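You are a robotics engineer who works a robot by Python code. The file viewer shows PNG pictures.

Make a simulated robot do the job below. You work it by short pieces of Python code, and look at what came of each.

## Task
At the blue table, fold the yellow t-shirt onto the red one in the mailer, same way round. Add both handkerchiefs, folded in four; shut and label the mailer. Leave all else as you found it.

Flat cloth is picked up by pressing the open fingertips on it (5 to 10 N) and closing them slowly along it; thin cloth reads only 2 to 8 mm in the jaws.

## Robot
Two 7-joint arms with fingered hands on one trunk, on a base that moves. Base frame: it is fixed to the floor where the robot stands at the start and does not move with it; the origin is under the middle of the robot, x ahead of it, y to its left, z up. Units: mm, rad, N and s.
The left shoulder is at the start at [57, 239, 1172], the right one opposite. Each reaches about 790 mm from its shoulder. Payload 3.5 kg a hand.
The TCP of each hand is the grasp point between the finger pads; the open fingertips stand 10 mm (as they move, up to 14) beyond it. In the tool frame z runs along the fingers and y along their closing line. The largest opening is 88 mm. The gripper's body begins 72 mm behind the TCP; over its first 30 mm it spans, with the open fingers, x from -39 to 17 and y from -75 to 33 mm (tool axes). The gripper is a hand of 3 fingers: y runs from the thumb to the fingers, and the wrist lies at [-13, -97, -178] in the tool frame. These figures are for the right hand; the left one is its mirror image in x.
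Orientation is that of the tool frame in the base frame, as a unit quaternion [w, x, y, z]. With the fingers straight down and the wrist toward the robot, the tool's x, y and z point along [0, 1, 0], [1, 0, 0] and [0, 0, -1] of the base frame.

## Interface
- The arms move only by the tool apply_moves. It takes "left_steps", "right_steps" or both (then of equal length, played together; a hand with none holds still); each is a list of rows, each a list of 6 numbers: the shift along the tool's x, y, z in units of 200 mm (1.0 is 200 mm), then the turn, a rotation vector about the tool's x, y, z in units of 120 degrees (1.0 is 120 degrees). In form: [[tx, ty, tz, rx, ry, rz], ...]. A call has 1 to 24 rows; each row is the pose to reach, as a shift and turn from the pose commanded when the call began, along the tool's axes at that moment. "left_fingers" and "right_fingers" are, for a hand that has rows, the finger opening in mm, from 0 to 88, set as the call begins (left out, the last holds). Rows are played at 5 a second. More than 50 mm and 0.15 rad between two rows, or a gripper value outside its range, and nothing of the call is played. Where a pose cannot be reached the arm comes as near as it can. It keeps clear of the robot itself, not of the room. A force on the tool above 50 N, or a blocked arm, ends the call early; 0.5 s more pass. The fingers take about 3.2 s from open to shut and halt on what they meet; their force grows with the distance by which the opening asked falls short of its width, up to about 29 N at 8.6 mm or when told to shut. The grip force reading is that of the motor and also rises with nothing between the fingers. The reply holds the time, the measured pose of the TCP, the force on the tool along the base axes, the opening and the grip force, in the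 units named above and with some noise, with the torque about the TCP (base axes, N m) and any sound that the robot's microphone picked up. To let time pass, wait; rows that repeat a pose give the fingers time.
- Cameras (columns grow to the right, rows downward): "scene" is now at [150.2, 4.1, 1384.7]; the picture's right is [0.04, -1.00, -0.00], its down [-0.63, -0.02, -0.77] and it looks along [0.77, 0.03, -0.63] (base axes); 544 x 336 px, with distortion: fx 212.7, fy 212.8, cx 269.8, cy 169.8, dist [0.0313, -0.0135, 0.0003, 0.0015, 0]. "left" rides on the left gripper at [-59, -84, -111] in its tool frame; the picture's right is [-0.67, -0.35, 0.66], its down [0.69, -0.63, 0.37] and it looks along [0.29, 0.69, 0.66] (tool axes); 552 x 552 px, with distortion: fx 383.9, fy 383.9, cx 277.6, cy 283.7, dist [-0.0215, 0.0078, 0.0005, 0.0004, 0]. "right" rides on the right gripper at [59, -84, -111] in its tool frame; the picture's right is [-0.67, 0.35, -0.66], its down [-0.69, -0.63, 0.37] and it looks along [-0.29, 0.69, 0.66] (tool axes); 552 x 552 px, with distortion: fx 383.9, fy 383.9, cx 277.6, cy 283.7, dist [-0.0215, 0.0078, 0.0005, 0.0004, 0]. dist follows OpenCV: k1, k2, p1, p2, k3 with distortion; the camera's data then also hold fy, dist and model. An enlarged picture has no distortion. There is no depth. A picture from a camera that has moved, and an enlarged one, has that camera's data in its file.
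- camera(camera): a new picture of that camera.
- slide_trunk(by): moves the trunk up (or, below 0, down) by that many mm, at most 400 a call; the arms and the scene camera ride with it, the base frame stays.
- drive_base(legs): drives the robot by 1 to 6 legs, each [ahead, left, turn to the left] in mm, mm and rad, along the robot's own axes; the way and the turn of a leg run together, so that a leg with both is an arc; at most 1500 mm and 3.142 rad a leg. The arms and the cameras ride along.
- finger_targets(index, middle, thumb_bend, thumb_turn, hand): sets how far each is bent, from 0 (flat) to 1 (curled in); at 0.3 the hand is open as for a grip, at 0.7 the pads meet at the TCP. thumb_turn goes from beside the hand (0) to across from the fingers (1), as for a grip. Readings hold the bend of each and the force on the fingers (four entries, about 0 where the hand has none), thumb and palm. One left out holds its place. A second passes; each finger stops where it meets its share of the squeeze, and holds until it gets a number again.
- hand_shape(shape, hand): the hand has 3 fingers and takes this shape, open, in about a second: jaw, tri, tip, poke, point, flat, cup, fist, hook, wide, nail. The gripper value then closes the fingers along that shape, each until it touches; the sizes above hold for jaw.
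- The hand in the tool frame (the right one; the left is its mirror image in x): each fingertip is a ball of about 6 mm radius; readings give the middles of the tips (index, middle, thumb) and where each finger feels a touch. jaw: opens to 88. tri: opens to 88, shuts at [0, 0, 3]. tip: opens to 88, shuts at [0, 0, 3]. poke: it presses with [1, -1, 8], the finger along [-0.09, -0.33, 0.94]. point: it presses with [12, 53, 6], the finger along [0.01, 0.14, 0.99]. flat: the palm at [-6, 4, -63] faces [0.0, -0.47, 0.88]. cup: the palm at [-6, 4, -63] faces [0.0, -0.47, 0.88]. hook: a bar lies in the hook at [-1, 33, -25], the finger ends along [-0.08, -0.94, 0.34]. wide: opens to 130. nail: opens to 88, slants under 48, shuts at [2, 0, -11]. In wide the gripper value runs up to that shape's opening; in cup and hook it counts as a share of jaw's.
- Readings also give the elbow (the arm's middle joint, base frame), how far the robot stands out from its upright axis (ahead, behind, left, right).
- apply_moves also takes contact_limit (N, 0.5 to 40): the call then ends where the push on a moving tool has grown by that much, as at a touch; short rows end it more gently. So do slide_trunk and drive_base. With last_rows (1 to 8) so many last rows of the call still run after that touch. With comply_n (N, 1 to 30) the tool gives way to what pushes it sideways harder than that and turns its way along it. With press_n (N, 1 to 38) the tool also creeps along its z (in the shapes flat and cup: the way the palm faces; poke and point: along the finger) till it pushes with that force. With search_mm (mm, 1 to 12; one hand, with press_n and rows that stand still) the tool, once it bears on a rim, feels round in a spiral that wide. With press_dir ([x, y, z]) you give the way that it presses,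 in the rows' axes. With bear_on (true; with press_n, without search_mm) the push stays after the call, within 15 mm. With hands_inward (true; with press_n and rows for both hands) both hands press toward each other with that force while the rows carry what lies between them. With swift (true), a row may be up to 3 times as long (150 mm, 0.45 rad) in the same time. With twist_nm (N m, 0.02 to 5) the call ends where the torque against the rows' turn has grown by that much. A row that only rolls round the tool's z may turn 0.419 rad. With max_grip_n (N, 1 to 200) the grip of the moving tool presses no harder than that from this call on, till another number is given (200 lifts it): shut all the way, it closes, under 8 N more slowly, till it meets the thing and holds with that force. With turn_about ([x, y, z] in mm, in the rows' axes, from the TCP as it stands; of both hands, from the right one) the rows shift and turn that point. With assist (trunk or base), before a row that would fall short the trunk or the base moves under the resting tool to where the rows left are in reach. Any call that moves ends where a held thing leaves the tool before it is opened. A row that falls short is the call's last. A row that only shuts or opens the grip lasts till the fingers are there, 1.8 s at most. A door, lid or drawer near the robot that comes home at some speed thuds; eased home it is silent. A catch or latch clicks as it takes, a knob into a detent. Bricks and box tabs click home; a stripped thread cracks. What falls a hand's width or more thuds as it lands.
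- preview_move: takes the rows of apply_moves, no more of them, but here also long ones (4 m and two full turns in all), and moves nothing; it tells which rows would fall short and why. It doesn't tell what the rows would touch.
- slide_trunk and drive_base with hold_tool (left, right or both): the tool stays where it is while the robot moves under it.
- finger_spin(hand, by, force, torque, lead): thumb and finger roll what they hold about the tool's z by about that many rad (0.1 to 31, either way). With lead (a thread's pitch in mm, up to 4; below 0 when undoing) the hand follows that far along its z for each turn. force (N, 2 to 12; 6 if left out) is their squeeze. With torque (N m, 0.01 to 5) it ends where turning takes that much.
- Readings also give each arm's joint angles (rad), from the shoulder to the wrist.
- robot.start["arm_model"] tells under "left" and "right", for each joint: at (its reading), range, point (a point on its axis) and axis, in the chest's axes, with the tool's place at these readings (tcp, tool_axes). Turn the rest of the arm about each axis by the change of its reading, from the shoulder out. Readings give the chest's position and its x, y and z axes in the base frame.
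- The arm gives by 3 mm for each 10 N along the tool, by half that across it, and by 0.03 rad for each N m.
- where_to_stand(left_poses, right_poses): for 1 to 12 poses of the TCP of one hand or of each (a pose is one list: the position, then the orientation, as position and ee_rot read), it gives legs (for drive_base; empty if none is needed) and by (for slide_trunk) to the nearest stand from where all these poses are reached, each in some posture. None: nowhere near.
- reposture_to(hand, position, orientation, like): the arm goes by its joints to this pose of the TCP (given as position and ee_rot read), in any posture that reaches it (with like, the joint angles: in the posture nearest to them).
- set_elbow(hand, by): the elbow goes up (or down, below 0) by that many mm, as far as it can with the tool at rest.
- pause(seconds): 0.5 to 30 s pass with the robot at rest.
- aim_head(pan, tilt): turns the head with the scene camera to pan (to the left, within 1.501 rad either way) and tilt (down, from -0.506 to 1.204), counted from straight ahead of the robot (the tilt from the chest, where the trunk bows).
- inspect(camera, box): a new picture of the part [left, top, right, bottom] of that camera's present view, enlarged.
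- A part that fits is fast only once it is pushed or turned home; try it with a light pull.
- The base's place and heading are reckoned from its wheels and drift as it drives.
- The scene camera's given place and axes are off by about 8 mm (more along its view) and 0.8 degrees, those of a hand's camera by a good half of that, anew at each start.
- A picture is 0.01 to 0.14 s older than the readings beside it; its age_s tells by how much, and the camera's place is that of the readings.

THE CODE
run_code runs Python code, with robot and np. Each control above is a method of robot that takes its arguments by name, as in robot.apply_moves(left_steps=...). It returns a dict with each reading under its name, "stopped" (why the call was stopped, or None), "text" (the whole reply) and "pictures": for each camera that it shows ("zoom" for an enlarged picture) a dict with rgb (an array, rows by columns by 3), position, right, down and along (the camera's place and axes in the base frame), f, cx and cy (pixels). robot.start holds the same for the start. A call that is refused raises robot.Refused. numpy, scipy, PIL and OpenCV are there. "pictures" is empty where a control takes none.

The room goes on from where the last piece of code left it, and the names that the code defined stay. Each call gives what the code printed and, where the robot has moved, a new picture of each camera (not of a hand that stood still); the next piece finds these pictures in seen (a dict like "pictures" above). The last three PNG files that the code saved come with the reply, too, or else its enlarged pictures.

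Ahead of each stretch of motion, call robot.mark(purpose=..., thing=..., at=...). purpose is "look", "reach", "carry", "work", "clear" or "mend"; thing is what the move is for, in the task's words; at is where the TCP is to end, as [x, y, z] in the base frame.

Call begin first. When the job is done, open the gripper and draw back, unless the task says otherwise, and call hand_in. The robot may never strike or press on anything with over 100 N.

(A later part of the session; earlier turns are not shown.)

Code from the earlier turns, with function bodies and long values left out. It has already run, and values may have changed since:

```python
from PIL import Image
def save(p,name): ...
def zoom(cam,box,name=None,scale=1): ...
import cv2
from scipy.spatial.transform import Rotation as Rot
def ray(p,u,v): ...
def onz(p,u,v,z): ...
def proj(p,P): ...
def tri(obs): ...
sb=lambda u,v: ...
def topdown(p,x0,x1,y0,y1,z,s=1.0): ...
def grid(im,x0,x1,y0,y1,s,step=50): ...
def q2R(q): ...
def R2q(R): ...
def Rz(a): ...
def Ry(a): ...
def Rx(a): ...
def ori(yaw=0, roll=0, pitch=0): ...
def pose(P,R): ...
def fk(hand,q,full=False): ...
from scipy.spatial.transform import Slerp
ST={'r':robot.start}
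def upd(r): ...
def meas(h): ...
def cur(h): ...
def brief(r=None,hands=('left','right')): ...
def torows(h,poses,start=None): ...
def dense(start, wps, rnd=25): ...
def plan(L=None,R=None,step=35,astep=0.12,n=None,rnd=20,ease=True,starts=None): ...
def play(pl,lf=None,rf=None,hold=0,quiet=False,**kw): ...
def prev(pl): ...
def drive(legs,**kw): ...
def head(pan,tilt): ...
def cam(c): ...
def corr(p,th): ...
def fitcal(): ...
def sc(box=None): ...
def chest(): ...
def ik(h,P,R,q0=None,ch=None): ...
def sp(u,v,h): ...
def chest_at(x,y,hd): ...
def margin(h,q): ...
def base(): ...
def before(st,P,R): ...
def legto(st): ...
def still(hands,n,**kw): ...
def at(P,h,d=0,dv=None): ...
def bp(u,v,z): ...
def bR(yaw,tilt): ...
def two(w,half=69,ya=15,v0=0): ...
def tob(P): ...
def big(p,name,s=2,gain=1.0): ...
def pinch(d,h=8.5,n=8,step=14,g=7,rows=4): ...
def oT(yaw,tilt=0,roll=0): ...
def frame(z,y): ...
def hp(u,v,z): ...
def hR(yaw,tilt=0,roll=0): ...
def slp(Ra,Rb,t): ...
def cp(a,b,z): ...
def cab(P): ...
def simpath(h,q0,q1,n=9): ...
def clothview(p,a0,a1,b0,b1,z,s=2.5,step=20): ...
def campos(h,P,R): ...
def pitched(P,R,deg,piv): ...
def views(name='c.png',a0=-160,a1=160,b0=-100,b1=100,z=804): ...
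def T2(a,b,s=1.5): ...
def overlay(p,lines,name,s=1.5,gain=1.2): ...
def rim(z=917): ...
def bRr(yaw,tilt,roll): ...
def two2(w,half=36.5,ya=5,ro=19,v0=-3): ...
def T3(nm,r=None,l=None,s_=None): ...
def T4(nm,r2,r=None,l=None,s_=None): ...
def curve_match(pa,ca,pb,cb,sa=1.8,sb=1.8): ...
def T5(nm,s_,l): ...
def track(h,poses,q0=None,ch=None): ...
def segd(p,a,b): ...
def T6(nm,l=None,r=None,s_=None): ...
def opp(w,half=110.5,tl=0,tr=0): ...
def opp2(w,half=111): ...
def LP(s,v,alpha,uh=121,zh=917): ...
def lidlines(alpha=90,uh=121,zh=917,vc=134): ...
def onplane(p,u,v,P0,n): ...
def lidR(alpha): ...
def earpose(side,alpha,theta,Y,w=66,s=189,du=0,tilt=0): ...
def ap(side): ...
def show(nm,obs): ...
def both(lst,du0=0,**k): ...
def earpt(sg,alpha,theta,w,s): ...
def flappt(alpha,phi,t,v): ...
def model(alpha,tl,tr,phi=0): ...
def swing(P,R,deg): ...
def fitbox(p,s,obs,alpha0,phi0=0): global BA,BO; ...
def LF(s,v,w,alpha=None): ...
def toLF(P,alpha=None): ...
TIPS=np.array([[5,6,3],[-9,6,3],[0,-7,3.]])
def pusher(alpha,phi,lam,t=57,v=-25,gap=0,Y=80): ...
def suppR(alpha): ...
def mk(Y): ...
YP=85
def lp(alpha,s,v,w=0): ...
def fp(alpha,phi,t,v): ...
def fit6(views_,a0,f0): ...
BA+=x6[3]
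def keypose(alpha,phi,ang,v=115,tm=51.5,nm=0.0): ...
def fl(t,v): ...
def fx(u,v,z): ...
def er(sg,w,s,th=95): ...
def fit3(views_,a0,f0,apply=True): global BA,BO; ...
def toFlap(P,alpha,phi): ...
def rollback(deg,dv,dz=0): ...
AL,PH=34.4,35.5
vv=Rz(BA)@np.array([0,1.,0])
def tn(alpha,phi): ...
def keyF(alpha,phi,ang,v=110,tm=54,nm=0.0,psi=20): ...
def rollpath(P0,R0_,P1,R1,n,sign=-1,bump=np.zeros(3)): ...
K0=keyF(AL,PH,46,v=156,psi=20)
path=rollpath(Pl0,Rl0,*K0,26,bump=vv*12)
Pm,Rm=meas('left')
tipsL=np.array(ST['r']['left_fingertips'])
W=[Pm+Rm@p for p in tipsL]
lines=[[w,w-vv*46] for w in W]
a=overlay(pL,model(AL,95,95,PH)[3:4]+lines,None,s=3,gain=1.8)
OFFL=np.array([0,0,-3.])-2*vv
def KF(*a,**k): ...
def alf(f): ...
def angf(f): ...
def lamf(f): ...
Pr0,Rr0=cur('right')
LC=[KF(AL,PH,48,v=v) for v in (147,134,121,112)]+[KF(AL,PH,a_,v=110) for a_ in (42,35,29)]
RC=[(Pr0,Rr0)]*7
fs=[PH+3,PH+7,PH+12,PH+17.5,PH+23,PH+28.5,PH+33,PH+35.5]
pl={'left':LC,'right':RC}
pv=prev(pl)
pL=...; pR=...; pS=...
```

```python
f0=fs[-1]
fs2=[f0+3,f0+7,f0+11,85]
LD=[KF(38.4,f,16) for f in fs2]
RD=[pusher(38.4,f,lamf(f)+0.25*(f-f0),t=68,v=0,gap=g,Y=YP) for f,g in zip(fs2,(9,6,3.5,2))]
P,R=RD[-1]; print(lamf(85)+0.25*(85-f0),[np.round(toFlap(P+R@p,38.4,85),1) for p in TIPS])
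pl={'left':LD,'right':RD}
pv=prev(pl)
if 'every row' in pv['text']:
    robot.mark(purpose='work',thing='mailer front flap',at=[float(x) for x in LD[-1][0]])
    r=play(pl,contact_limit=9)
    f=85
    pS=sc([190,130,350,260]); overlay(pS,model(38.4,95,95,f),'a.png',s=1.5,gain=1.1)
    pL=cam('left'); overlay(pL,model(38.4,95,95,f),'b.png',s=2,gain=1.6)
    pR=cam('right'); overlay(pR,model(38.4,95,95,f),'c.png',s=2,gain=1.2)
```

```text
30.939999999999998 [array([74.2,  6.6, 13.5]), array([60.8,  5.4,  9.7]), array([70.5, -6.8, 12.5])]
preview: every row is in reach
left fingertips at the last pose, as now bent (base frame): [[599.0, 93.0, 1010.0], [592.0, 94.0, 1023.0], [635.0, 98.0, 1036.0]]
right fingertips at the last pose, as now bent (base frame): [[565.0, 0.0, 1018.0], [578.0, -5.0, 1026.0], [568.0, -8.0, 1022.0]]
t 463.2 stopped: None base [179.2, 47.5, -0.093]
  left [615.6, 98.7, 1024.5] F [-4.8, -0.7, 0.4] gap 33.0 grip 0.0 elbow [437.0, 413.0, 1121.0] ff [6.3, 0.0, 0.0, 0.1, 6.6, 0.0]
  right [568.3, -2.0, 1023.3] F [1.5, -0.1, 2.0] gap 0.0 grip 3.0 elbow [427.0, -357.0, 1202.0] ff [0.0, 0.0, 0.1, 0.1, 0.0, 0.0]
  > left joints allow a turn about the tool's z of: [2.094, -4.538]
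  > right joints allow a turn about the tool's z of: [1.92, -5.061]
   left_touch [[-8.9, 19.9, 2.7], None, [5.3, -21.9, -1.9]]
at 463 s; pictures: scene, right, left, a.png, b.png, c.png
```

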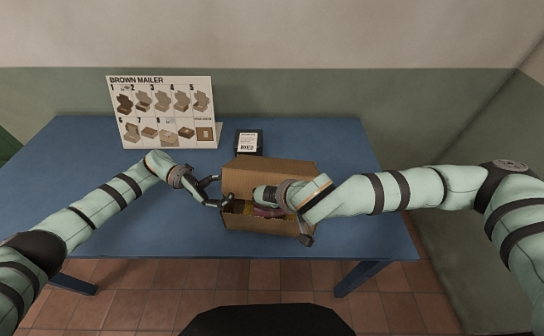

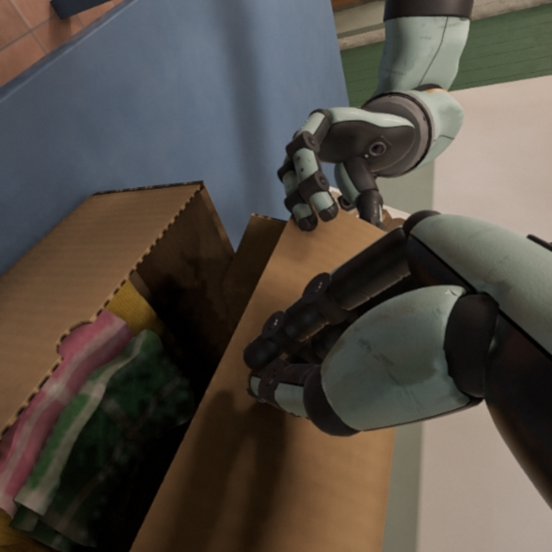

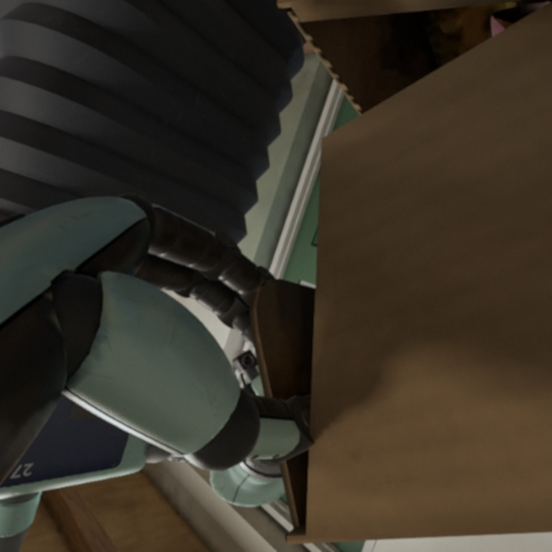

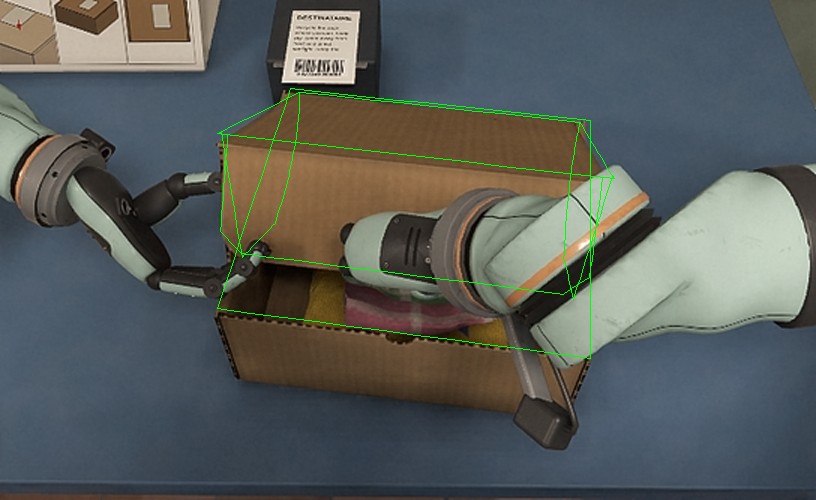

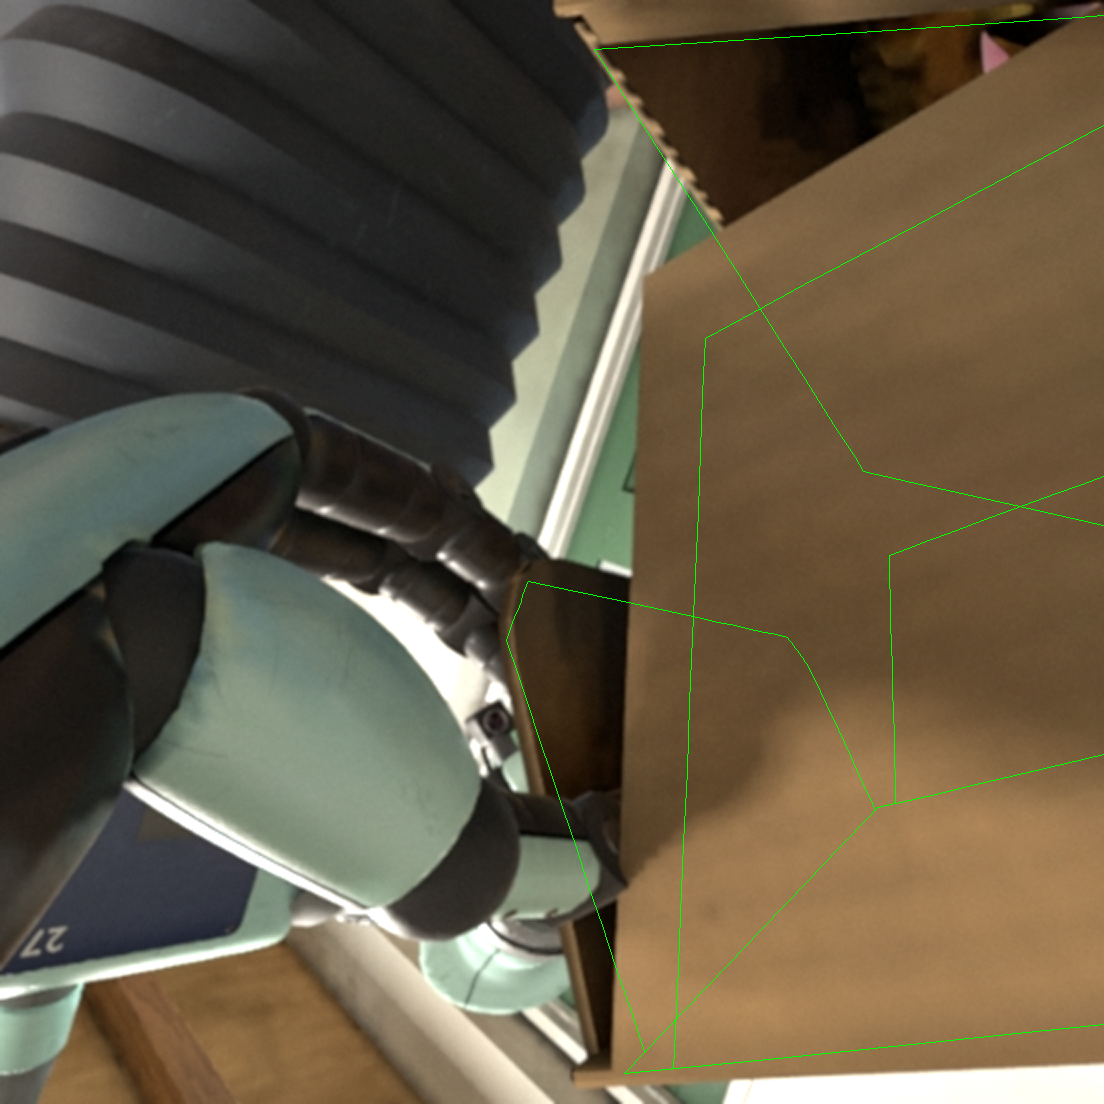

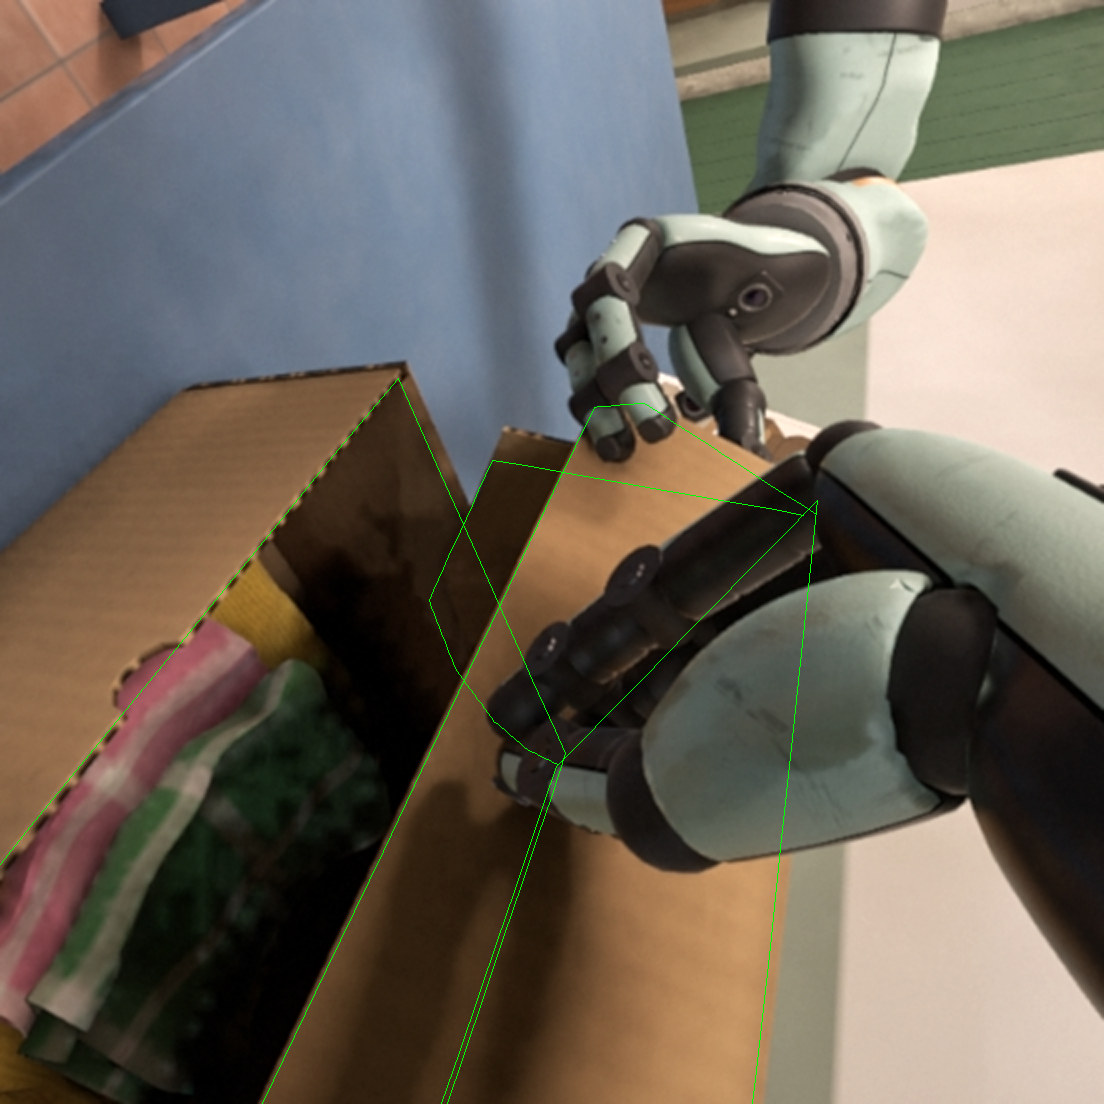

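```python
big(pS,'a.png',s=2,gain=1.3)
obsR=[(fx(-122.5,145,917),(404,363)),(fx(-122.5,145,802),(184,389))]
obsS=[(fx(-122.5,145,917),(288,415)),(fx(-122.5,145,802),(318,504)),(fx(122.5,145,917),(383,122)),(fl(0,128),(298,188))]
x=fit3([(pS,2,0.5,obsS),(pR,2,1,obsR)],38.4,85,apply=False)
Pl0,Rl0=cur('left'); Pm,Rm=meas('left'); tipsL=np.array(ST['r']['left_fingertips'])
thumb=Pm+Rm@tipsL[2]
def lidpose(alpha,Rw,s=135,v=25,gap=0):
    nrm=lidR(alpha)@np.array([1.,0,0]); Pc=LF(s,v,0,alpha); ref=Rw@np.array([2,0,3.])
    T=TIPS*np.array([-1,1,1]); ext=max(-(Rw@tp-ref)@nrm for tp in T)+6+1.75
    return Pc+nrm*(ext+gap)-ref,Rw
out=[rollback(6,0),rollback(12,1),rollback(16,8),rollback(18,22),rollback(18,42)]
print([np.round(toFlap(out[2][0]+out[2][1]@p,38.4,85),1) for p in tipsL])
for name,Rw in (('-90',Rz(BA)@Ry(8)@oT(-90,10)),('-70',Rz(BA)@Ry(5)@oT(-70,15)),('+90',Rz(BA)@Ry(8)@oT(90,-25))):
    hov=lidpose(38,Rw,gap=35)
    mid=(LF(185,150,-50,38.4),Slerp([0,1],Rot.from_matrix([out[-1][1],Rw]))(0.5).as_matrix())
    pl=plan(L=[mid,hov],starts={'left':out[-1]})
    ps=out+pl['left']+[lidpose(a_,Rw) for a_ in (38,25,12,0)]
    tr=track('left',ps)
    print(name,'angle',round(np.degrees(Rot.from_matrix(out[-1][1].T@Rw).magnitude())),'rows',len(pl['left']),'maxerr',round(max(t[1] for t in tr),1))
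    for i in (4,len(ps)//2,len(ps)-5,len(ps)-3,len(ps)-1): print('  ',np.round(tr[i][0],2),round(tr[i][1],1),np.round(tr[i][2]),np.round(tr[i][3]))
```

```text
shift [-5.   3.7  0. ] BO [683.8 -31.6   0. ] BA -16.57 alpha,phi [37.8 85. ] res [-2.1 -0.2 -1.8 -1.   0.4 -0.3 -1.2 -0.1 -1.   0.7 -1.   0.5 -0.   0. ]
[array([ 73.8, 108.6,  13.2]), array([ 67.1, 108.8,  24.5]), array([ 34.7, 124.4,  -3.4])]
-90 angle 121 rows 19 maxerr 12.3
   [ 0.73  0.72 -0.82  1.07 -1.3   2.05 -1.17] 0.0 [ 446.  420. 1136.] [ 703.  326. 1049.]
   [ 1.05  0.64 -0.85  0.92 -1.32  1.66  0.3 ] 0.0 [ 505.  370. 1199.] [ 772.  267. 1170.]
   [ 1.45  0.12 -1.38  0.2  -1.19  1.67  1.12] 12.3 [ 520.  183. 1251.] [ 787.   94. 1195.]
   [ 1.31  0.28 -1.36  0.58 -1.19  1.43  1.29] 0.0 [ 526.  239. 1222.] [ 763.  100. 1139.]
   [ 1.21  0.22 -1.36  0.5  -1.19  1.39  1.21] 0.0 [ 513.  232. 1191.] [ 747.  105. 1082.]
-70 angle 126 rows 20 maxerr 0.0
   [ 0.73  0.72 -0.82  1.07 -1.3   2.05 -1.17] 0.0 [ 446.  420. 1136.] [ 703.  326. 1049.]
   [ 0.89  0.7  -0.73  1.09 -1.18  1.43  0.39] 0.0 [ 478.  401. 1169.] [ 742.  291. 1145.]
   [ 1.22  0.43 -1.08  0.94 -1.44  1.09  1.89] 0.0 [ 527.  293. 1220.] [ 749.  113. 1187.]
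   [ 1.08  0.5  -1.11  1.13 -1.49  0.95  1.98] 0.0 [ 511.  325. 1185.] [ 710.  124. 1134.]
   [ 0.98  0.45 -1.11  1.09 -1.49  0.89  1.9 ] 0.0 [ 495.  322. 1153.] [ 693.  129. 1077.]
+90 angle 105 rows 17 maxerr 18.8
   [ 0.73  0.72 -0.82  1.07 -1.3   2.05 -1.17] 0.0 [ 446.  420. 1136.] [ 703.  326. 1049.]
   [ 1.47  0.3  -1.52  0.2  -1.81  2.45 -2.08] 18.8 [ 534.  230. 1267.] [ 815.  186. 1225.]
   [ 1.61 -0.08 -1.55  0.2  -2.11  1.96 -1.84] 13.9 [ 494.  118. 1277.] [ 737.  -31. 1242.]
   [ 1.5   0.08 -1.53  0.61 -2.15  1.87 -1.55] 0.0 [ 516.  169. 1259.] [ 712.  -29. 1187.]
   [ 1.39  0.06 -1.54  0.63 -2.19  1.77 -1.46] 0.0 [ 510.  174. 1225.] [ 695.  -24. 1131.]
at 463 s; pictures: a.png
```

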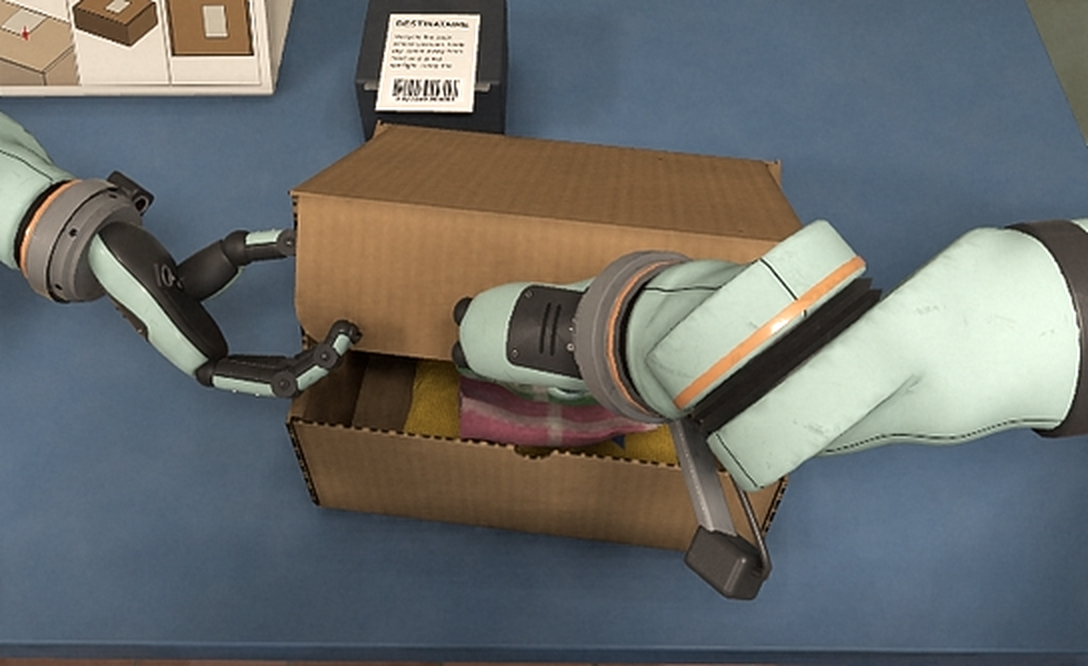

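```python
lam=31
RE=[pusher(38.4,85,lam,t=68,v=0,gap=g,Y=YP) for g in (0,-1.5,-2,-2,-2,-2)]
y0=Rl0[:,1]; zt=Rl0[:,2]
def rb2(deg,d):
    P,R=rollback(deg,0); return (P+d*(vv*0.97+tn(38.4,85)[0]*0.24),R)
LE=[rb2(3,0),rb2(9,0),rb2(14,3),rb2(17,12),rb2(19,27),rb2(21,42)]
pl={'left':LE,'right':RE}; pv=prev(pl)
for nm_,Rw in (('a',Rz(BA)@Ry(5)@oT(-70,15)),('b',Rz(BA)@Ry(12)@oT(-70,15)),('c',Rz(BA)@Ry(12)@oT(-75,12))):
    for s in (135,160):
        P,R=lidpose(38,Rw,s=s); c=P+R@np.array([-59,-84,-111.]); print(nm_,s,'cam s,v,w',np.round(toLF(c)),'ik',np.round(track('left',[(P+np.array([0,0,25]),R)],q0=tr[-5][0]*0+np.array([1.22,0.43,-1.08,0.94,-1.44,1.09,1.89]))[0][0],2))
if 'every row' in pv['text']:
    robot.mark(purpose='clear',thing='mailer front flap',at=[float(x) for x in LE[-1][0]])
    r=play(pl,contact_limit=10)
    pS=sc([190,130,350,260]); big(pS,'a.png',s=2,gain=1.3)
    pL=cam('left'); big(pL,'b.png',s=2,gain=1.6)
    pR=cam('right'); overlay(pR,model(38.4,95,95,85),'c.png',s=2,gain=1.2)
```

```text
preview: every row is in reach
left fingertips at the last pose, as now bent (base frame): [[595.0, 136.0, 1017.0], [593.0, 136.0, 1031.0], [638.0, 141.0, 1031.0]]
right fingertips at the last pose, as now bent (base frame): [[568.0, -1.0, 1015.0], [581.0, -6.0, 1023.0], [571.0, -8.0, 1019.0]]
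a 135 cam s,v,w [260. 108. -50.] ik [ 1.18  0.51 -1.09  1.11 -1.48  1.03  2.  ]
a 160 cam s,v,w [285. 108. -52.] ik [ 1.17  0.58 -1.09  1.27 -1.51  1.    2.12]
b 135 cam s,v,w [256. 108. -65.] ik [ 1.23  0.45 -1.11  0.96 -1.43  1.16  1.95]
b 160 cam s,v,w [281. 108. -67.] ik [ 1.21  0.54 -1.11  1.14 -1.46  1.12  2.08]
c 135 cam s,v,w [250. 112. -73.] ik [ 1.28  0.39 -1.13  0.82 -1.42  1.3   1.79]
c 160 cam s,v,w [275. 112. -75.] ik [ 1.26  0.49 -1.14  1.04 -1.44  1.24  1.93]
t 465.9 stopped: None base [179.2, 47.5, -0.093]
  left [615.6, 141.0, 1025.4] F [-3.3, -1.3, -0.3] gap 31.9 grip 0.1 elbow [438.0, 426.0, 1132.0] ff [0.0, 0.0, 0.1, 0.0, 0.0, 0.0]
  right [571.0, -3.1, 1021.3] F [-0.7, 0.3, 2.9] gap 0.0 grip 3.0 elbow [426.0, -358.0, 1201.0] ff [0.0, 4.6, 0.1, 0.0, 0.0, 0.0]
  > left joints allow a turn about the tool's z of: [2.618, -5.76]
  > right joints allow a turn about the tool's z of: [1.92, -5.061]
   right_touch [None, [-10.6, -2.5, 5.5], None]
at 466 s; pictures: scene, left, a.png, b.png, c.png
```

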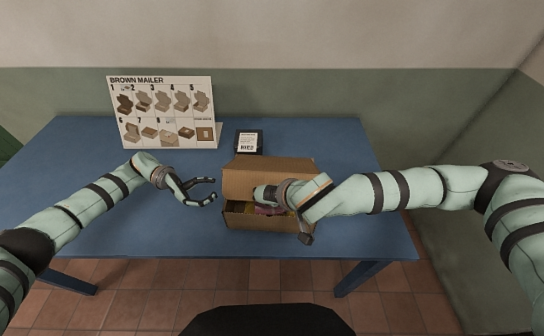

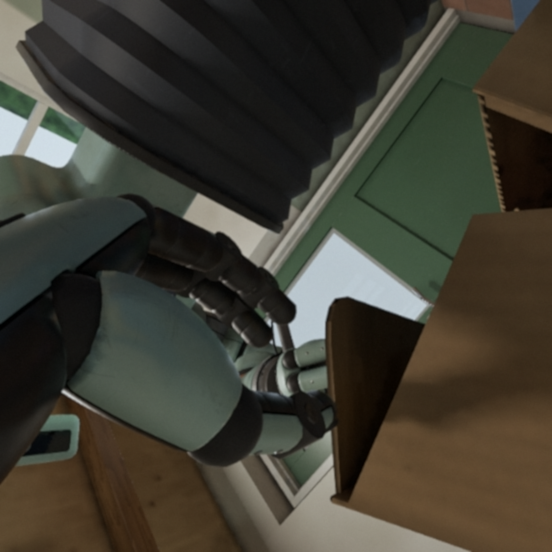

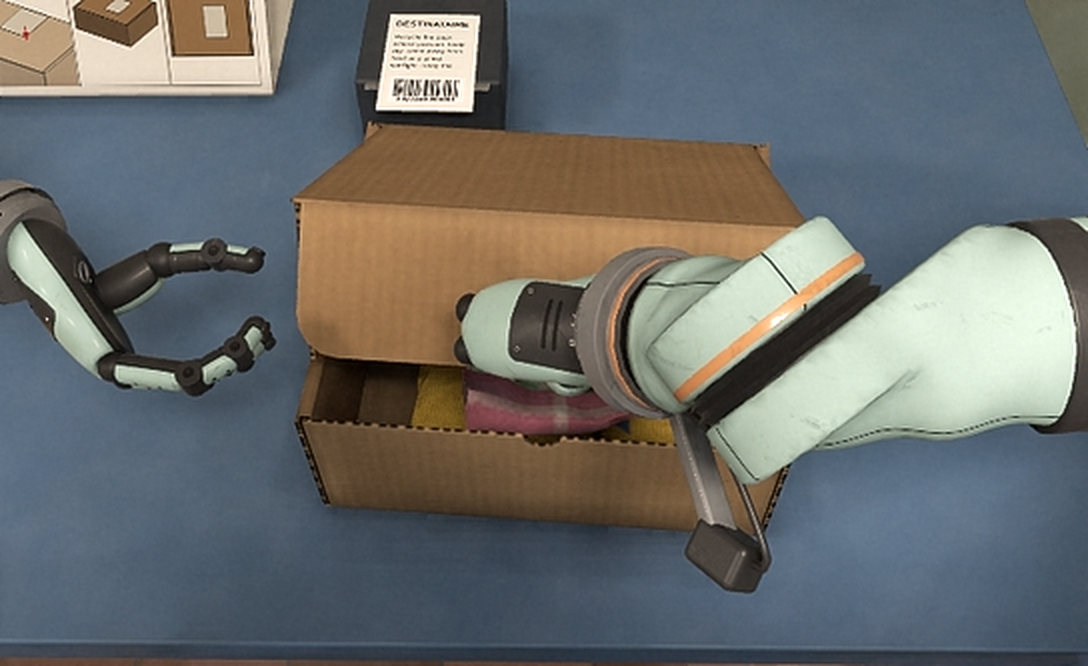

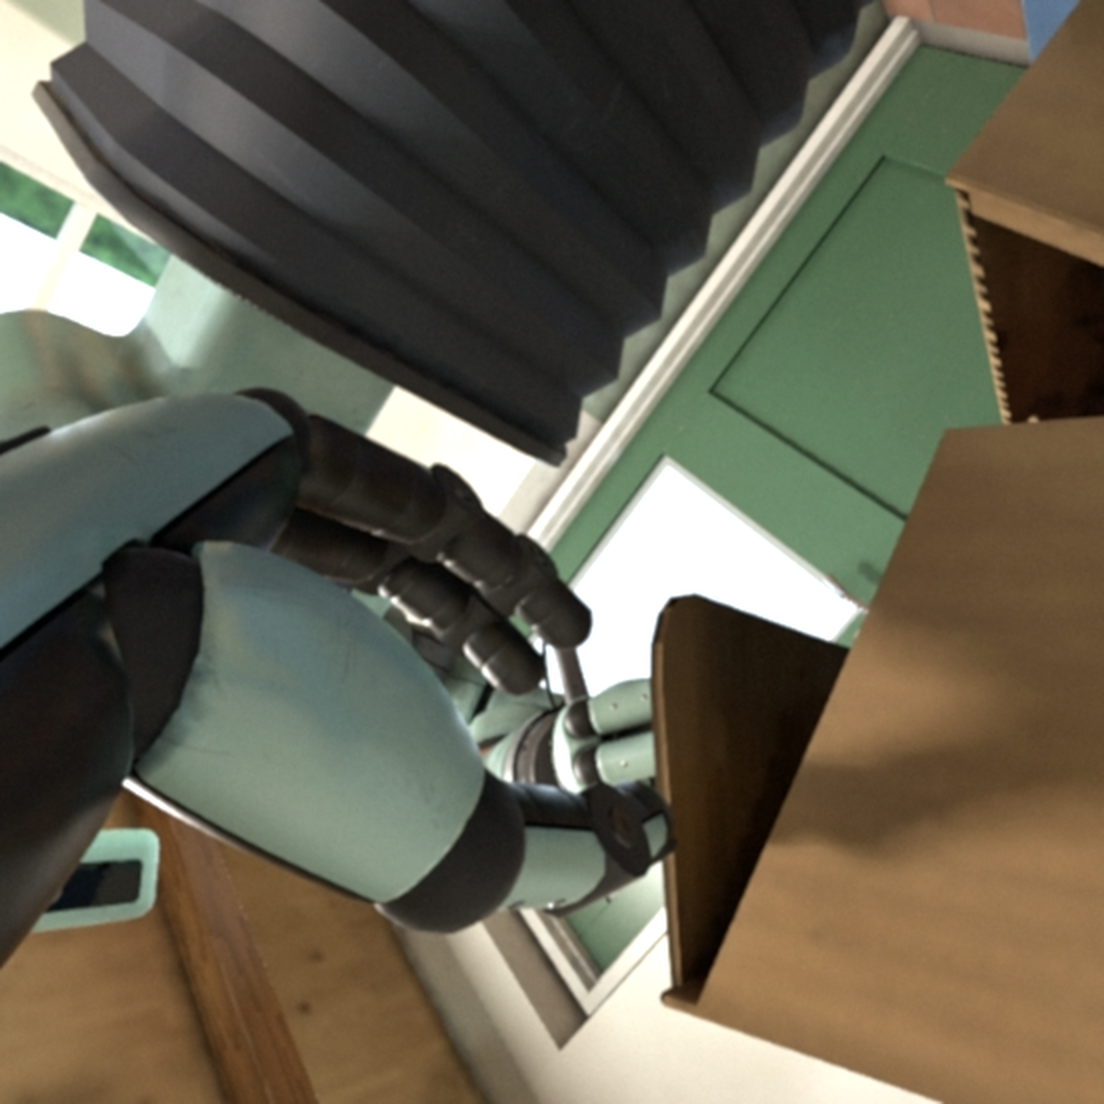

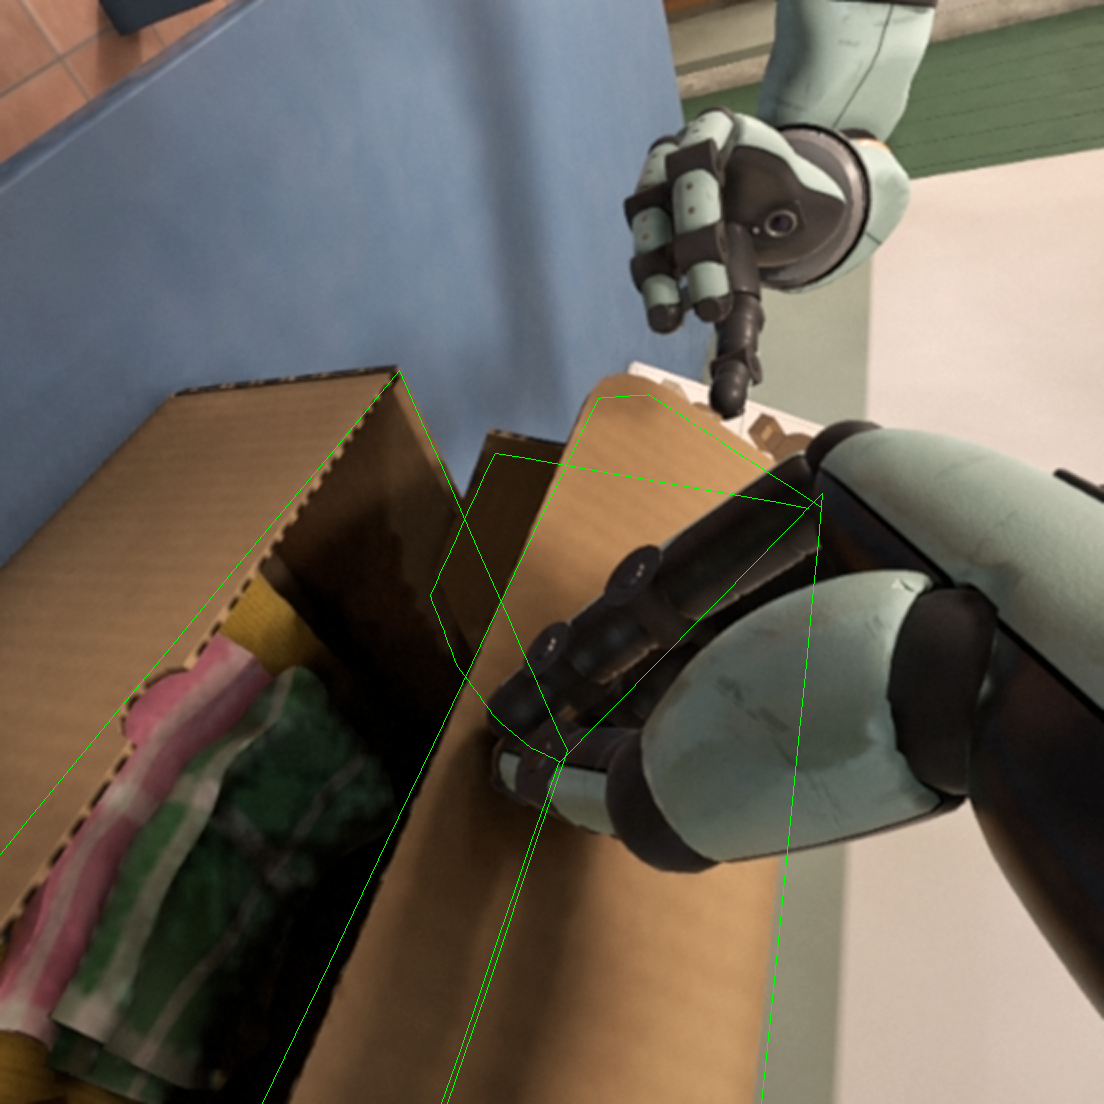

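```python
obsS=[(fx(-122.5,145,917),(295,419)),(fx(-122.5,145,802),(326,504)),(fx(122.5,145,917),(370,122)),(fx(122.5,-145,917),(769,145)),(fl(0,128),(300,204))]
obsR=[(fx(-122.5,145,917),(398,368)),(fx(-122.5,145,802),(172,394)),(fl(82,112),(592,392)),(fx(-122.5,0,917),(152,706))]
obsL=[(fx(-122.5,145,917),(946,181)),(fl(0,128),(678,987)),(fl(82,112),(697,597))]
x=fit3([(pS,2,0.5,obsS),(pR,2,1,obsR[:3]),(pL,2,0.3,obsL)],36,80)
overlay(pS,model(x[3],95,95,x[4]),'a.png',s=1.5,gain=1.1)
overlay(pL,model(x[3],95,95,x[4]),'b.png',s=1.5,gain=1.5)
overlay(pR,model(x[3],95,95,x[4]),'c.png',s=2,gain=1.2)
for h in ('left','right'):
    P,R=meas(h); print(h,[np.round(toFlap(P+R@np.array(p),x[3],x[4]),1) for p in ST['r'][h+'_fingertips']])
print(ST['r']['right_fingertips'])
```

```text
shift [6.2 6.1 0. ] BO [695.2 -32.3   0. ] BA -12.52 alpha,phi [37.5 83.1] res [-1.  -1.4 -1.3 -1.2  0.1 -0.9 -0.  -0.  -0.1 -4.1 -0.4  0.   0.9 -0.3 -2.1 -0.3 -3.8  5.4 -0.3  1.2 -2.1  0.6  0.   0.1]
left [array([ 75.6, 142.9,  14.7]), array([ 68.9, 142.8,  26.9]), array([ 40.6, 156.2,  -5.1])]
right [array([75.4,  3.3, 12. ]), array([60.3,  0.3,  8.8]), array([69. , -3.5, 12.1])]
[[6.0, 1.1, 3.3], [-9.7, 0.1, 2.6], [-1.0, -4.9, 1.8]]
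at 466 s; pictures: a.png, b.png, c.png
```

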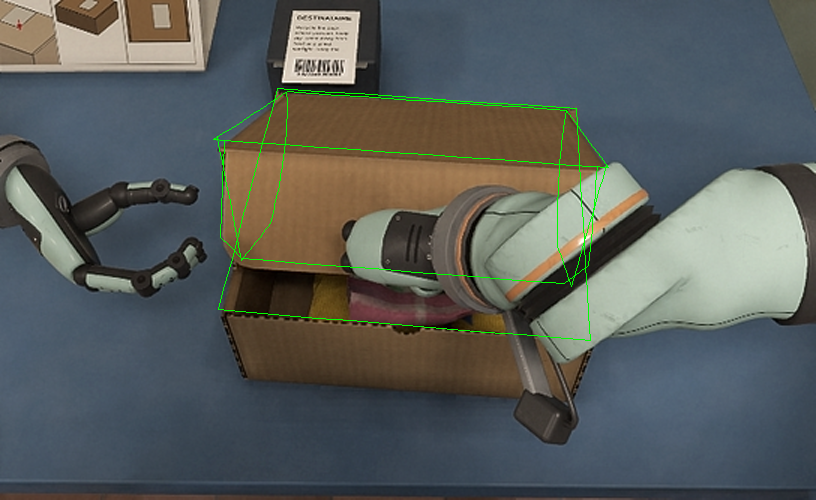

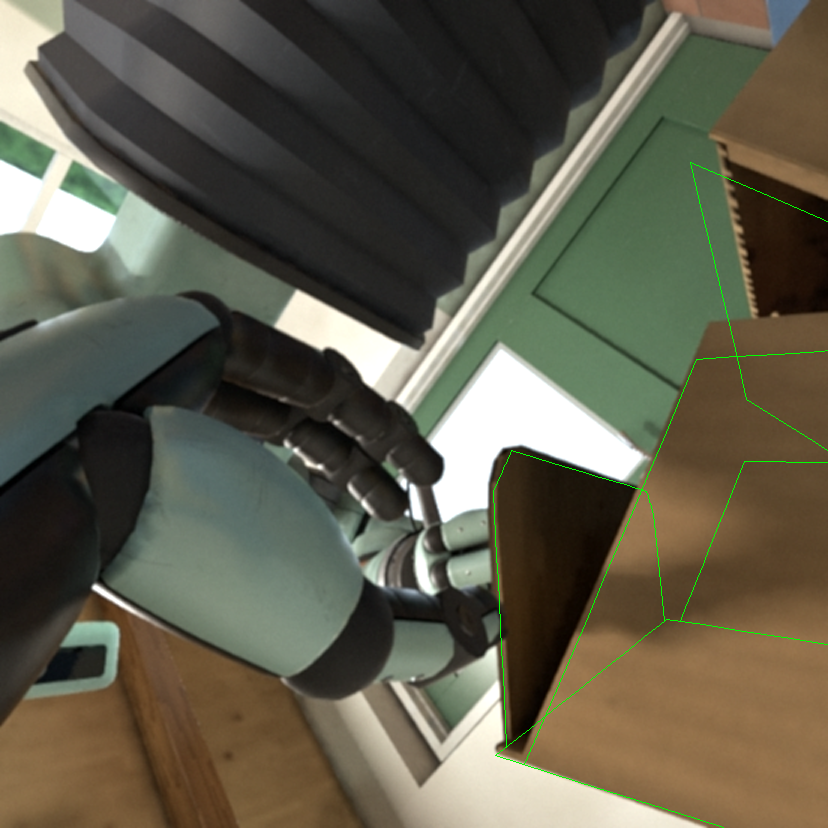

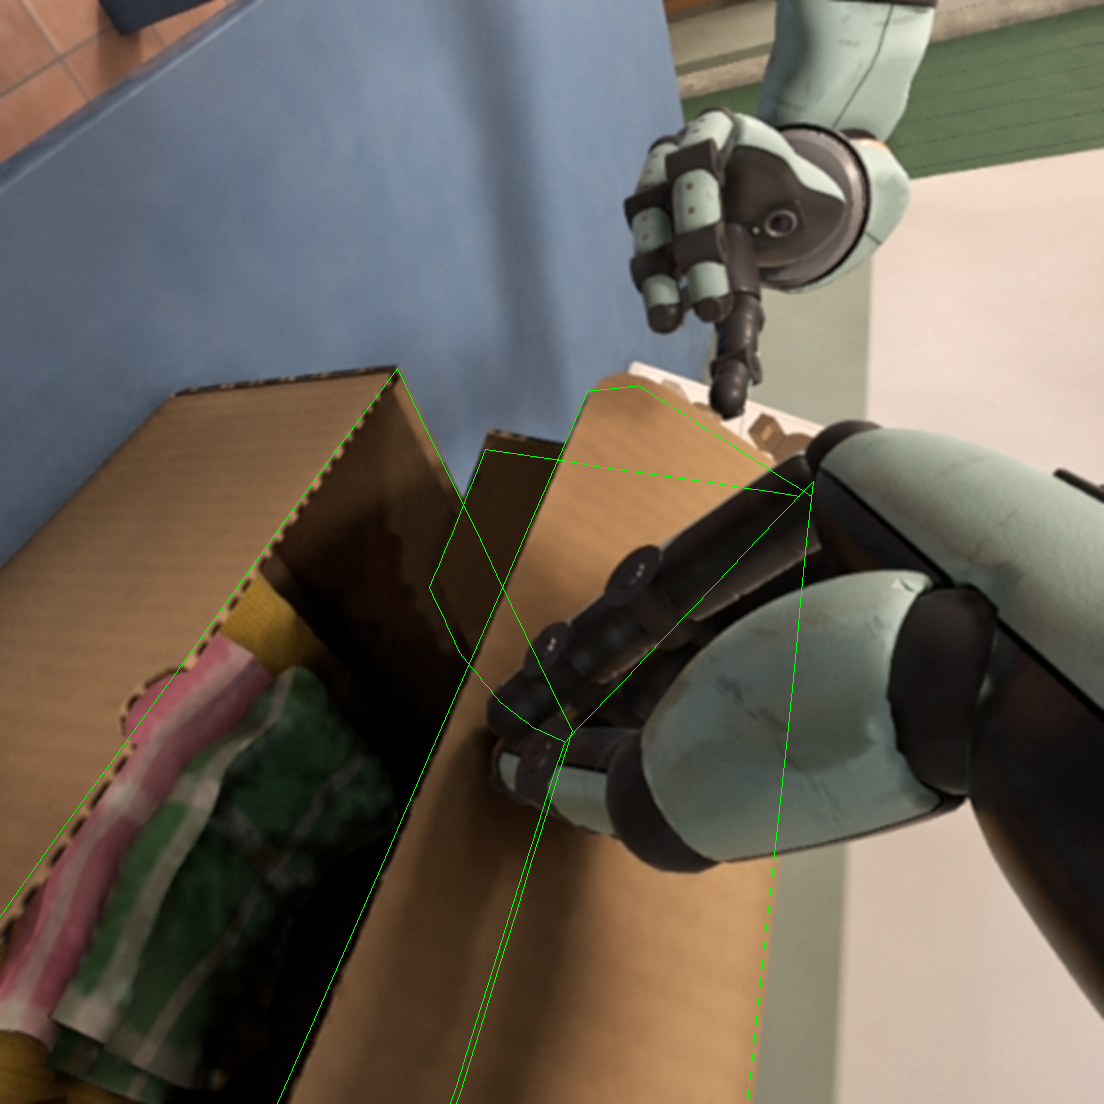

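```python
AL,PH=37.3,82.5
uu=Rz(BA)@np.array([1.,0,0]); vv=Rz(BA)@np.array([0,1.,0])
RW=Rz(BA)@Ry(10)@oT(-70,15)
Pl0,Rl0=cur('left'); sl=Slerp([0,1],Rot.from_matrix([Rl0,RW]))
SL,VL=122,18
way=[(LF(200,178,-15),sl(0.3).as_matrix()),(LF(150,140,-50),sl(0.68).as_matrix()),(LF(128,60,-48),sl(0.95).as_matrix()),lidpose(AL,RW,s=SL,v=VL,gap=12)]
pl=plan(L=way,step=40,astep=0.14)
HP=np.array([[-5,22,4],[8,22,3],[0,-23,3],[0,40,-20],[0,52,-45],[0,-40,-25],[0,-55,-60],[24,0,-80],[-39,-20,-80],[-59,-84,-111],[-75,-100,-111],[-75,-70,-111],[13,-97,-178]],float)
def clear_lid(P,R):
    best=1e9
    for p in HP:
        s,v,w=toLF(P+R@p)
        d=np.linalg.norm([max(0,s-255,-s),max(0,abs(v)-137),max(0,-w,w-120)]); best=min(best,d)
    return best
print([int(clear_lid(*p)) for p in pl['left']])
tr=track('left',pl['left']); print(max(t[1] for t in tr),np.round(tr[-1][0],2),len(tr))
pv=prev(pl)
```

```text
[7, 11, 15, 19, 23, 22, 21, 24, 31, 38, 45, 44, 40, 38, 37, 34, 21, 13]
0.002676002973149861 [ 1.22  0.37 -1.11  0.8  -1.41  1.11  1.88] 18
preview: every row is in reach
left fingertips at the last pose, as now bent (base frame): [[734.0, -43.0, 1012.0], [748.0, -42.0, 1010.0], [731.0, -1.0, 1004.0]]
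at 466 s; pictures: scene
```

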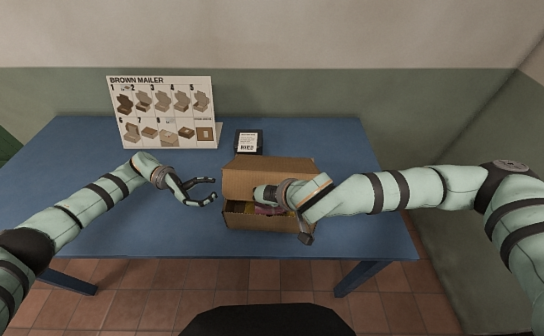

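```python
robot.mark(purpose='reach',thing='mailer lid',at=[float(x) for x in pl['left'][-1][0]])
r=play(pl,lf=0,max_grip_n=7); brief(r)
pS=sc([190,130,350,260]); overlay(pS,model(AL,95,95,PH),'a.png',s=1.5,gain=1.1)
pL=cam('left'); overlay(pL,model(AL,95,95,PH),'b.png',s=1.5,gain=1.3)
pR=cam('right'); overlay(pR,model(AL,95,95,PH),'c.png',s=1.5,gain=1.2)
P,R=meas('left'); print([np.round(toLF(P+R@np.array(p)),1) for p in ST['r']['left_fingertips']])
```

```text
t 470.5 stopped: None base [179.2, 47.5, -0.093]
  left [735.9, -22.0, 1010.1] F [0.9, -0.1, 0.5] gap 0.0 grip 3.1 elbow [525.0, 279.0, 1212.0] ff [0.1, 0.1, 0.1, 0.1, 0.0, 0.1]
  > left joints allow a turn about the tool's z of: [0.175, -0.524]
   right_touch [None, [-11.3, -2.0, 7.1], None]
t 470.5 stopped: None base [179.2, 47.5, -0.093]
  left [735.9, -22.0, 1010.1] F [0.9, -0.1, 0.5] gap 0.0 grip 3.1 elbow [525.0, 279.0, 1212.0] ff [0.1, 0.1, 0.1, 0.1, 0.0, 0.1]
  right [571.0, -3.7, 1021.3] F [-0.7, 0.6, 2.9] gap 0.0 grip 2.9 elbow [426.0, -358.0, 1201.0] ff [0.1, 4.2, 0.0, 0.0, 0.1, 0.0]
  > left joints allow a turn about the tool's z of: [0.175, -0.524]
   right_touch [None, [-11.3, -2.0, 7.1], None]
[array([125.3,  13.4, -20.7]), array([113.9,  20.4, -26.6]), array([123.4,  23.4, -21.2])]
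at 471 s; pictures: scene, left, a.png, b.png, c.png
```

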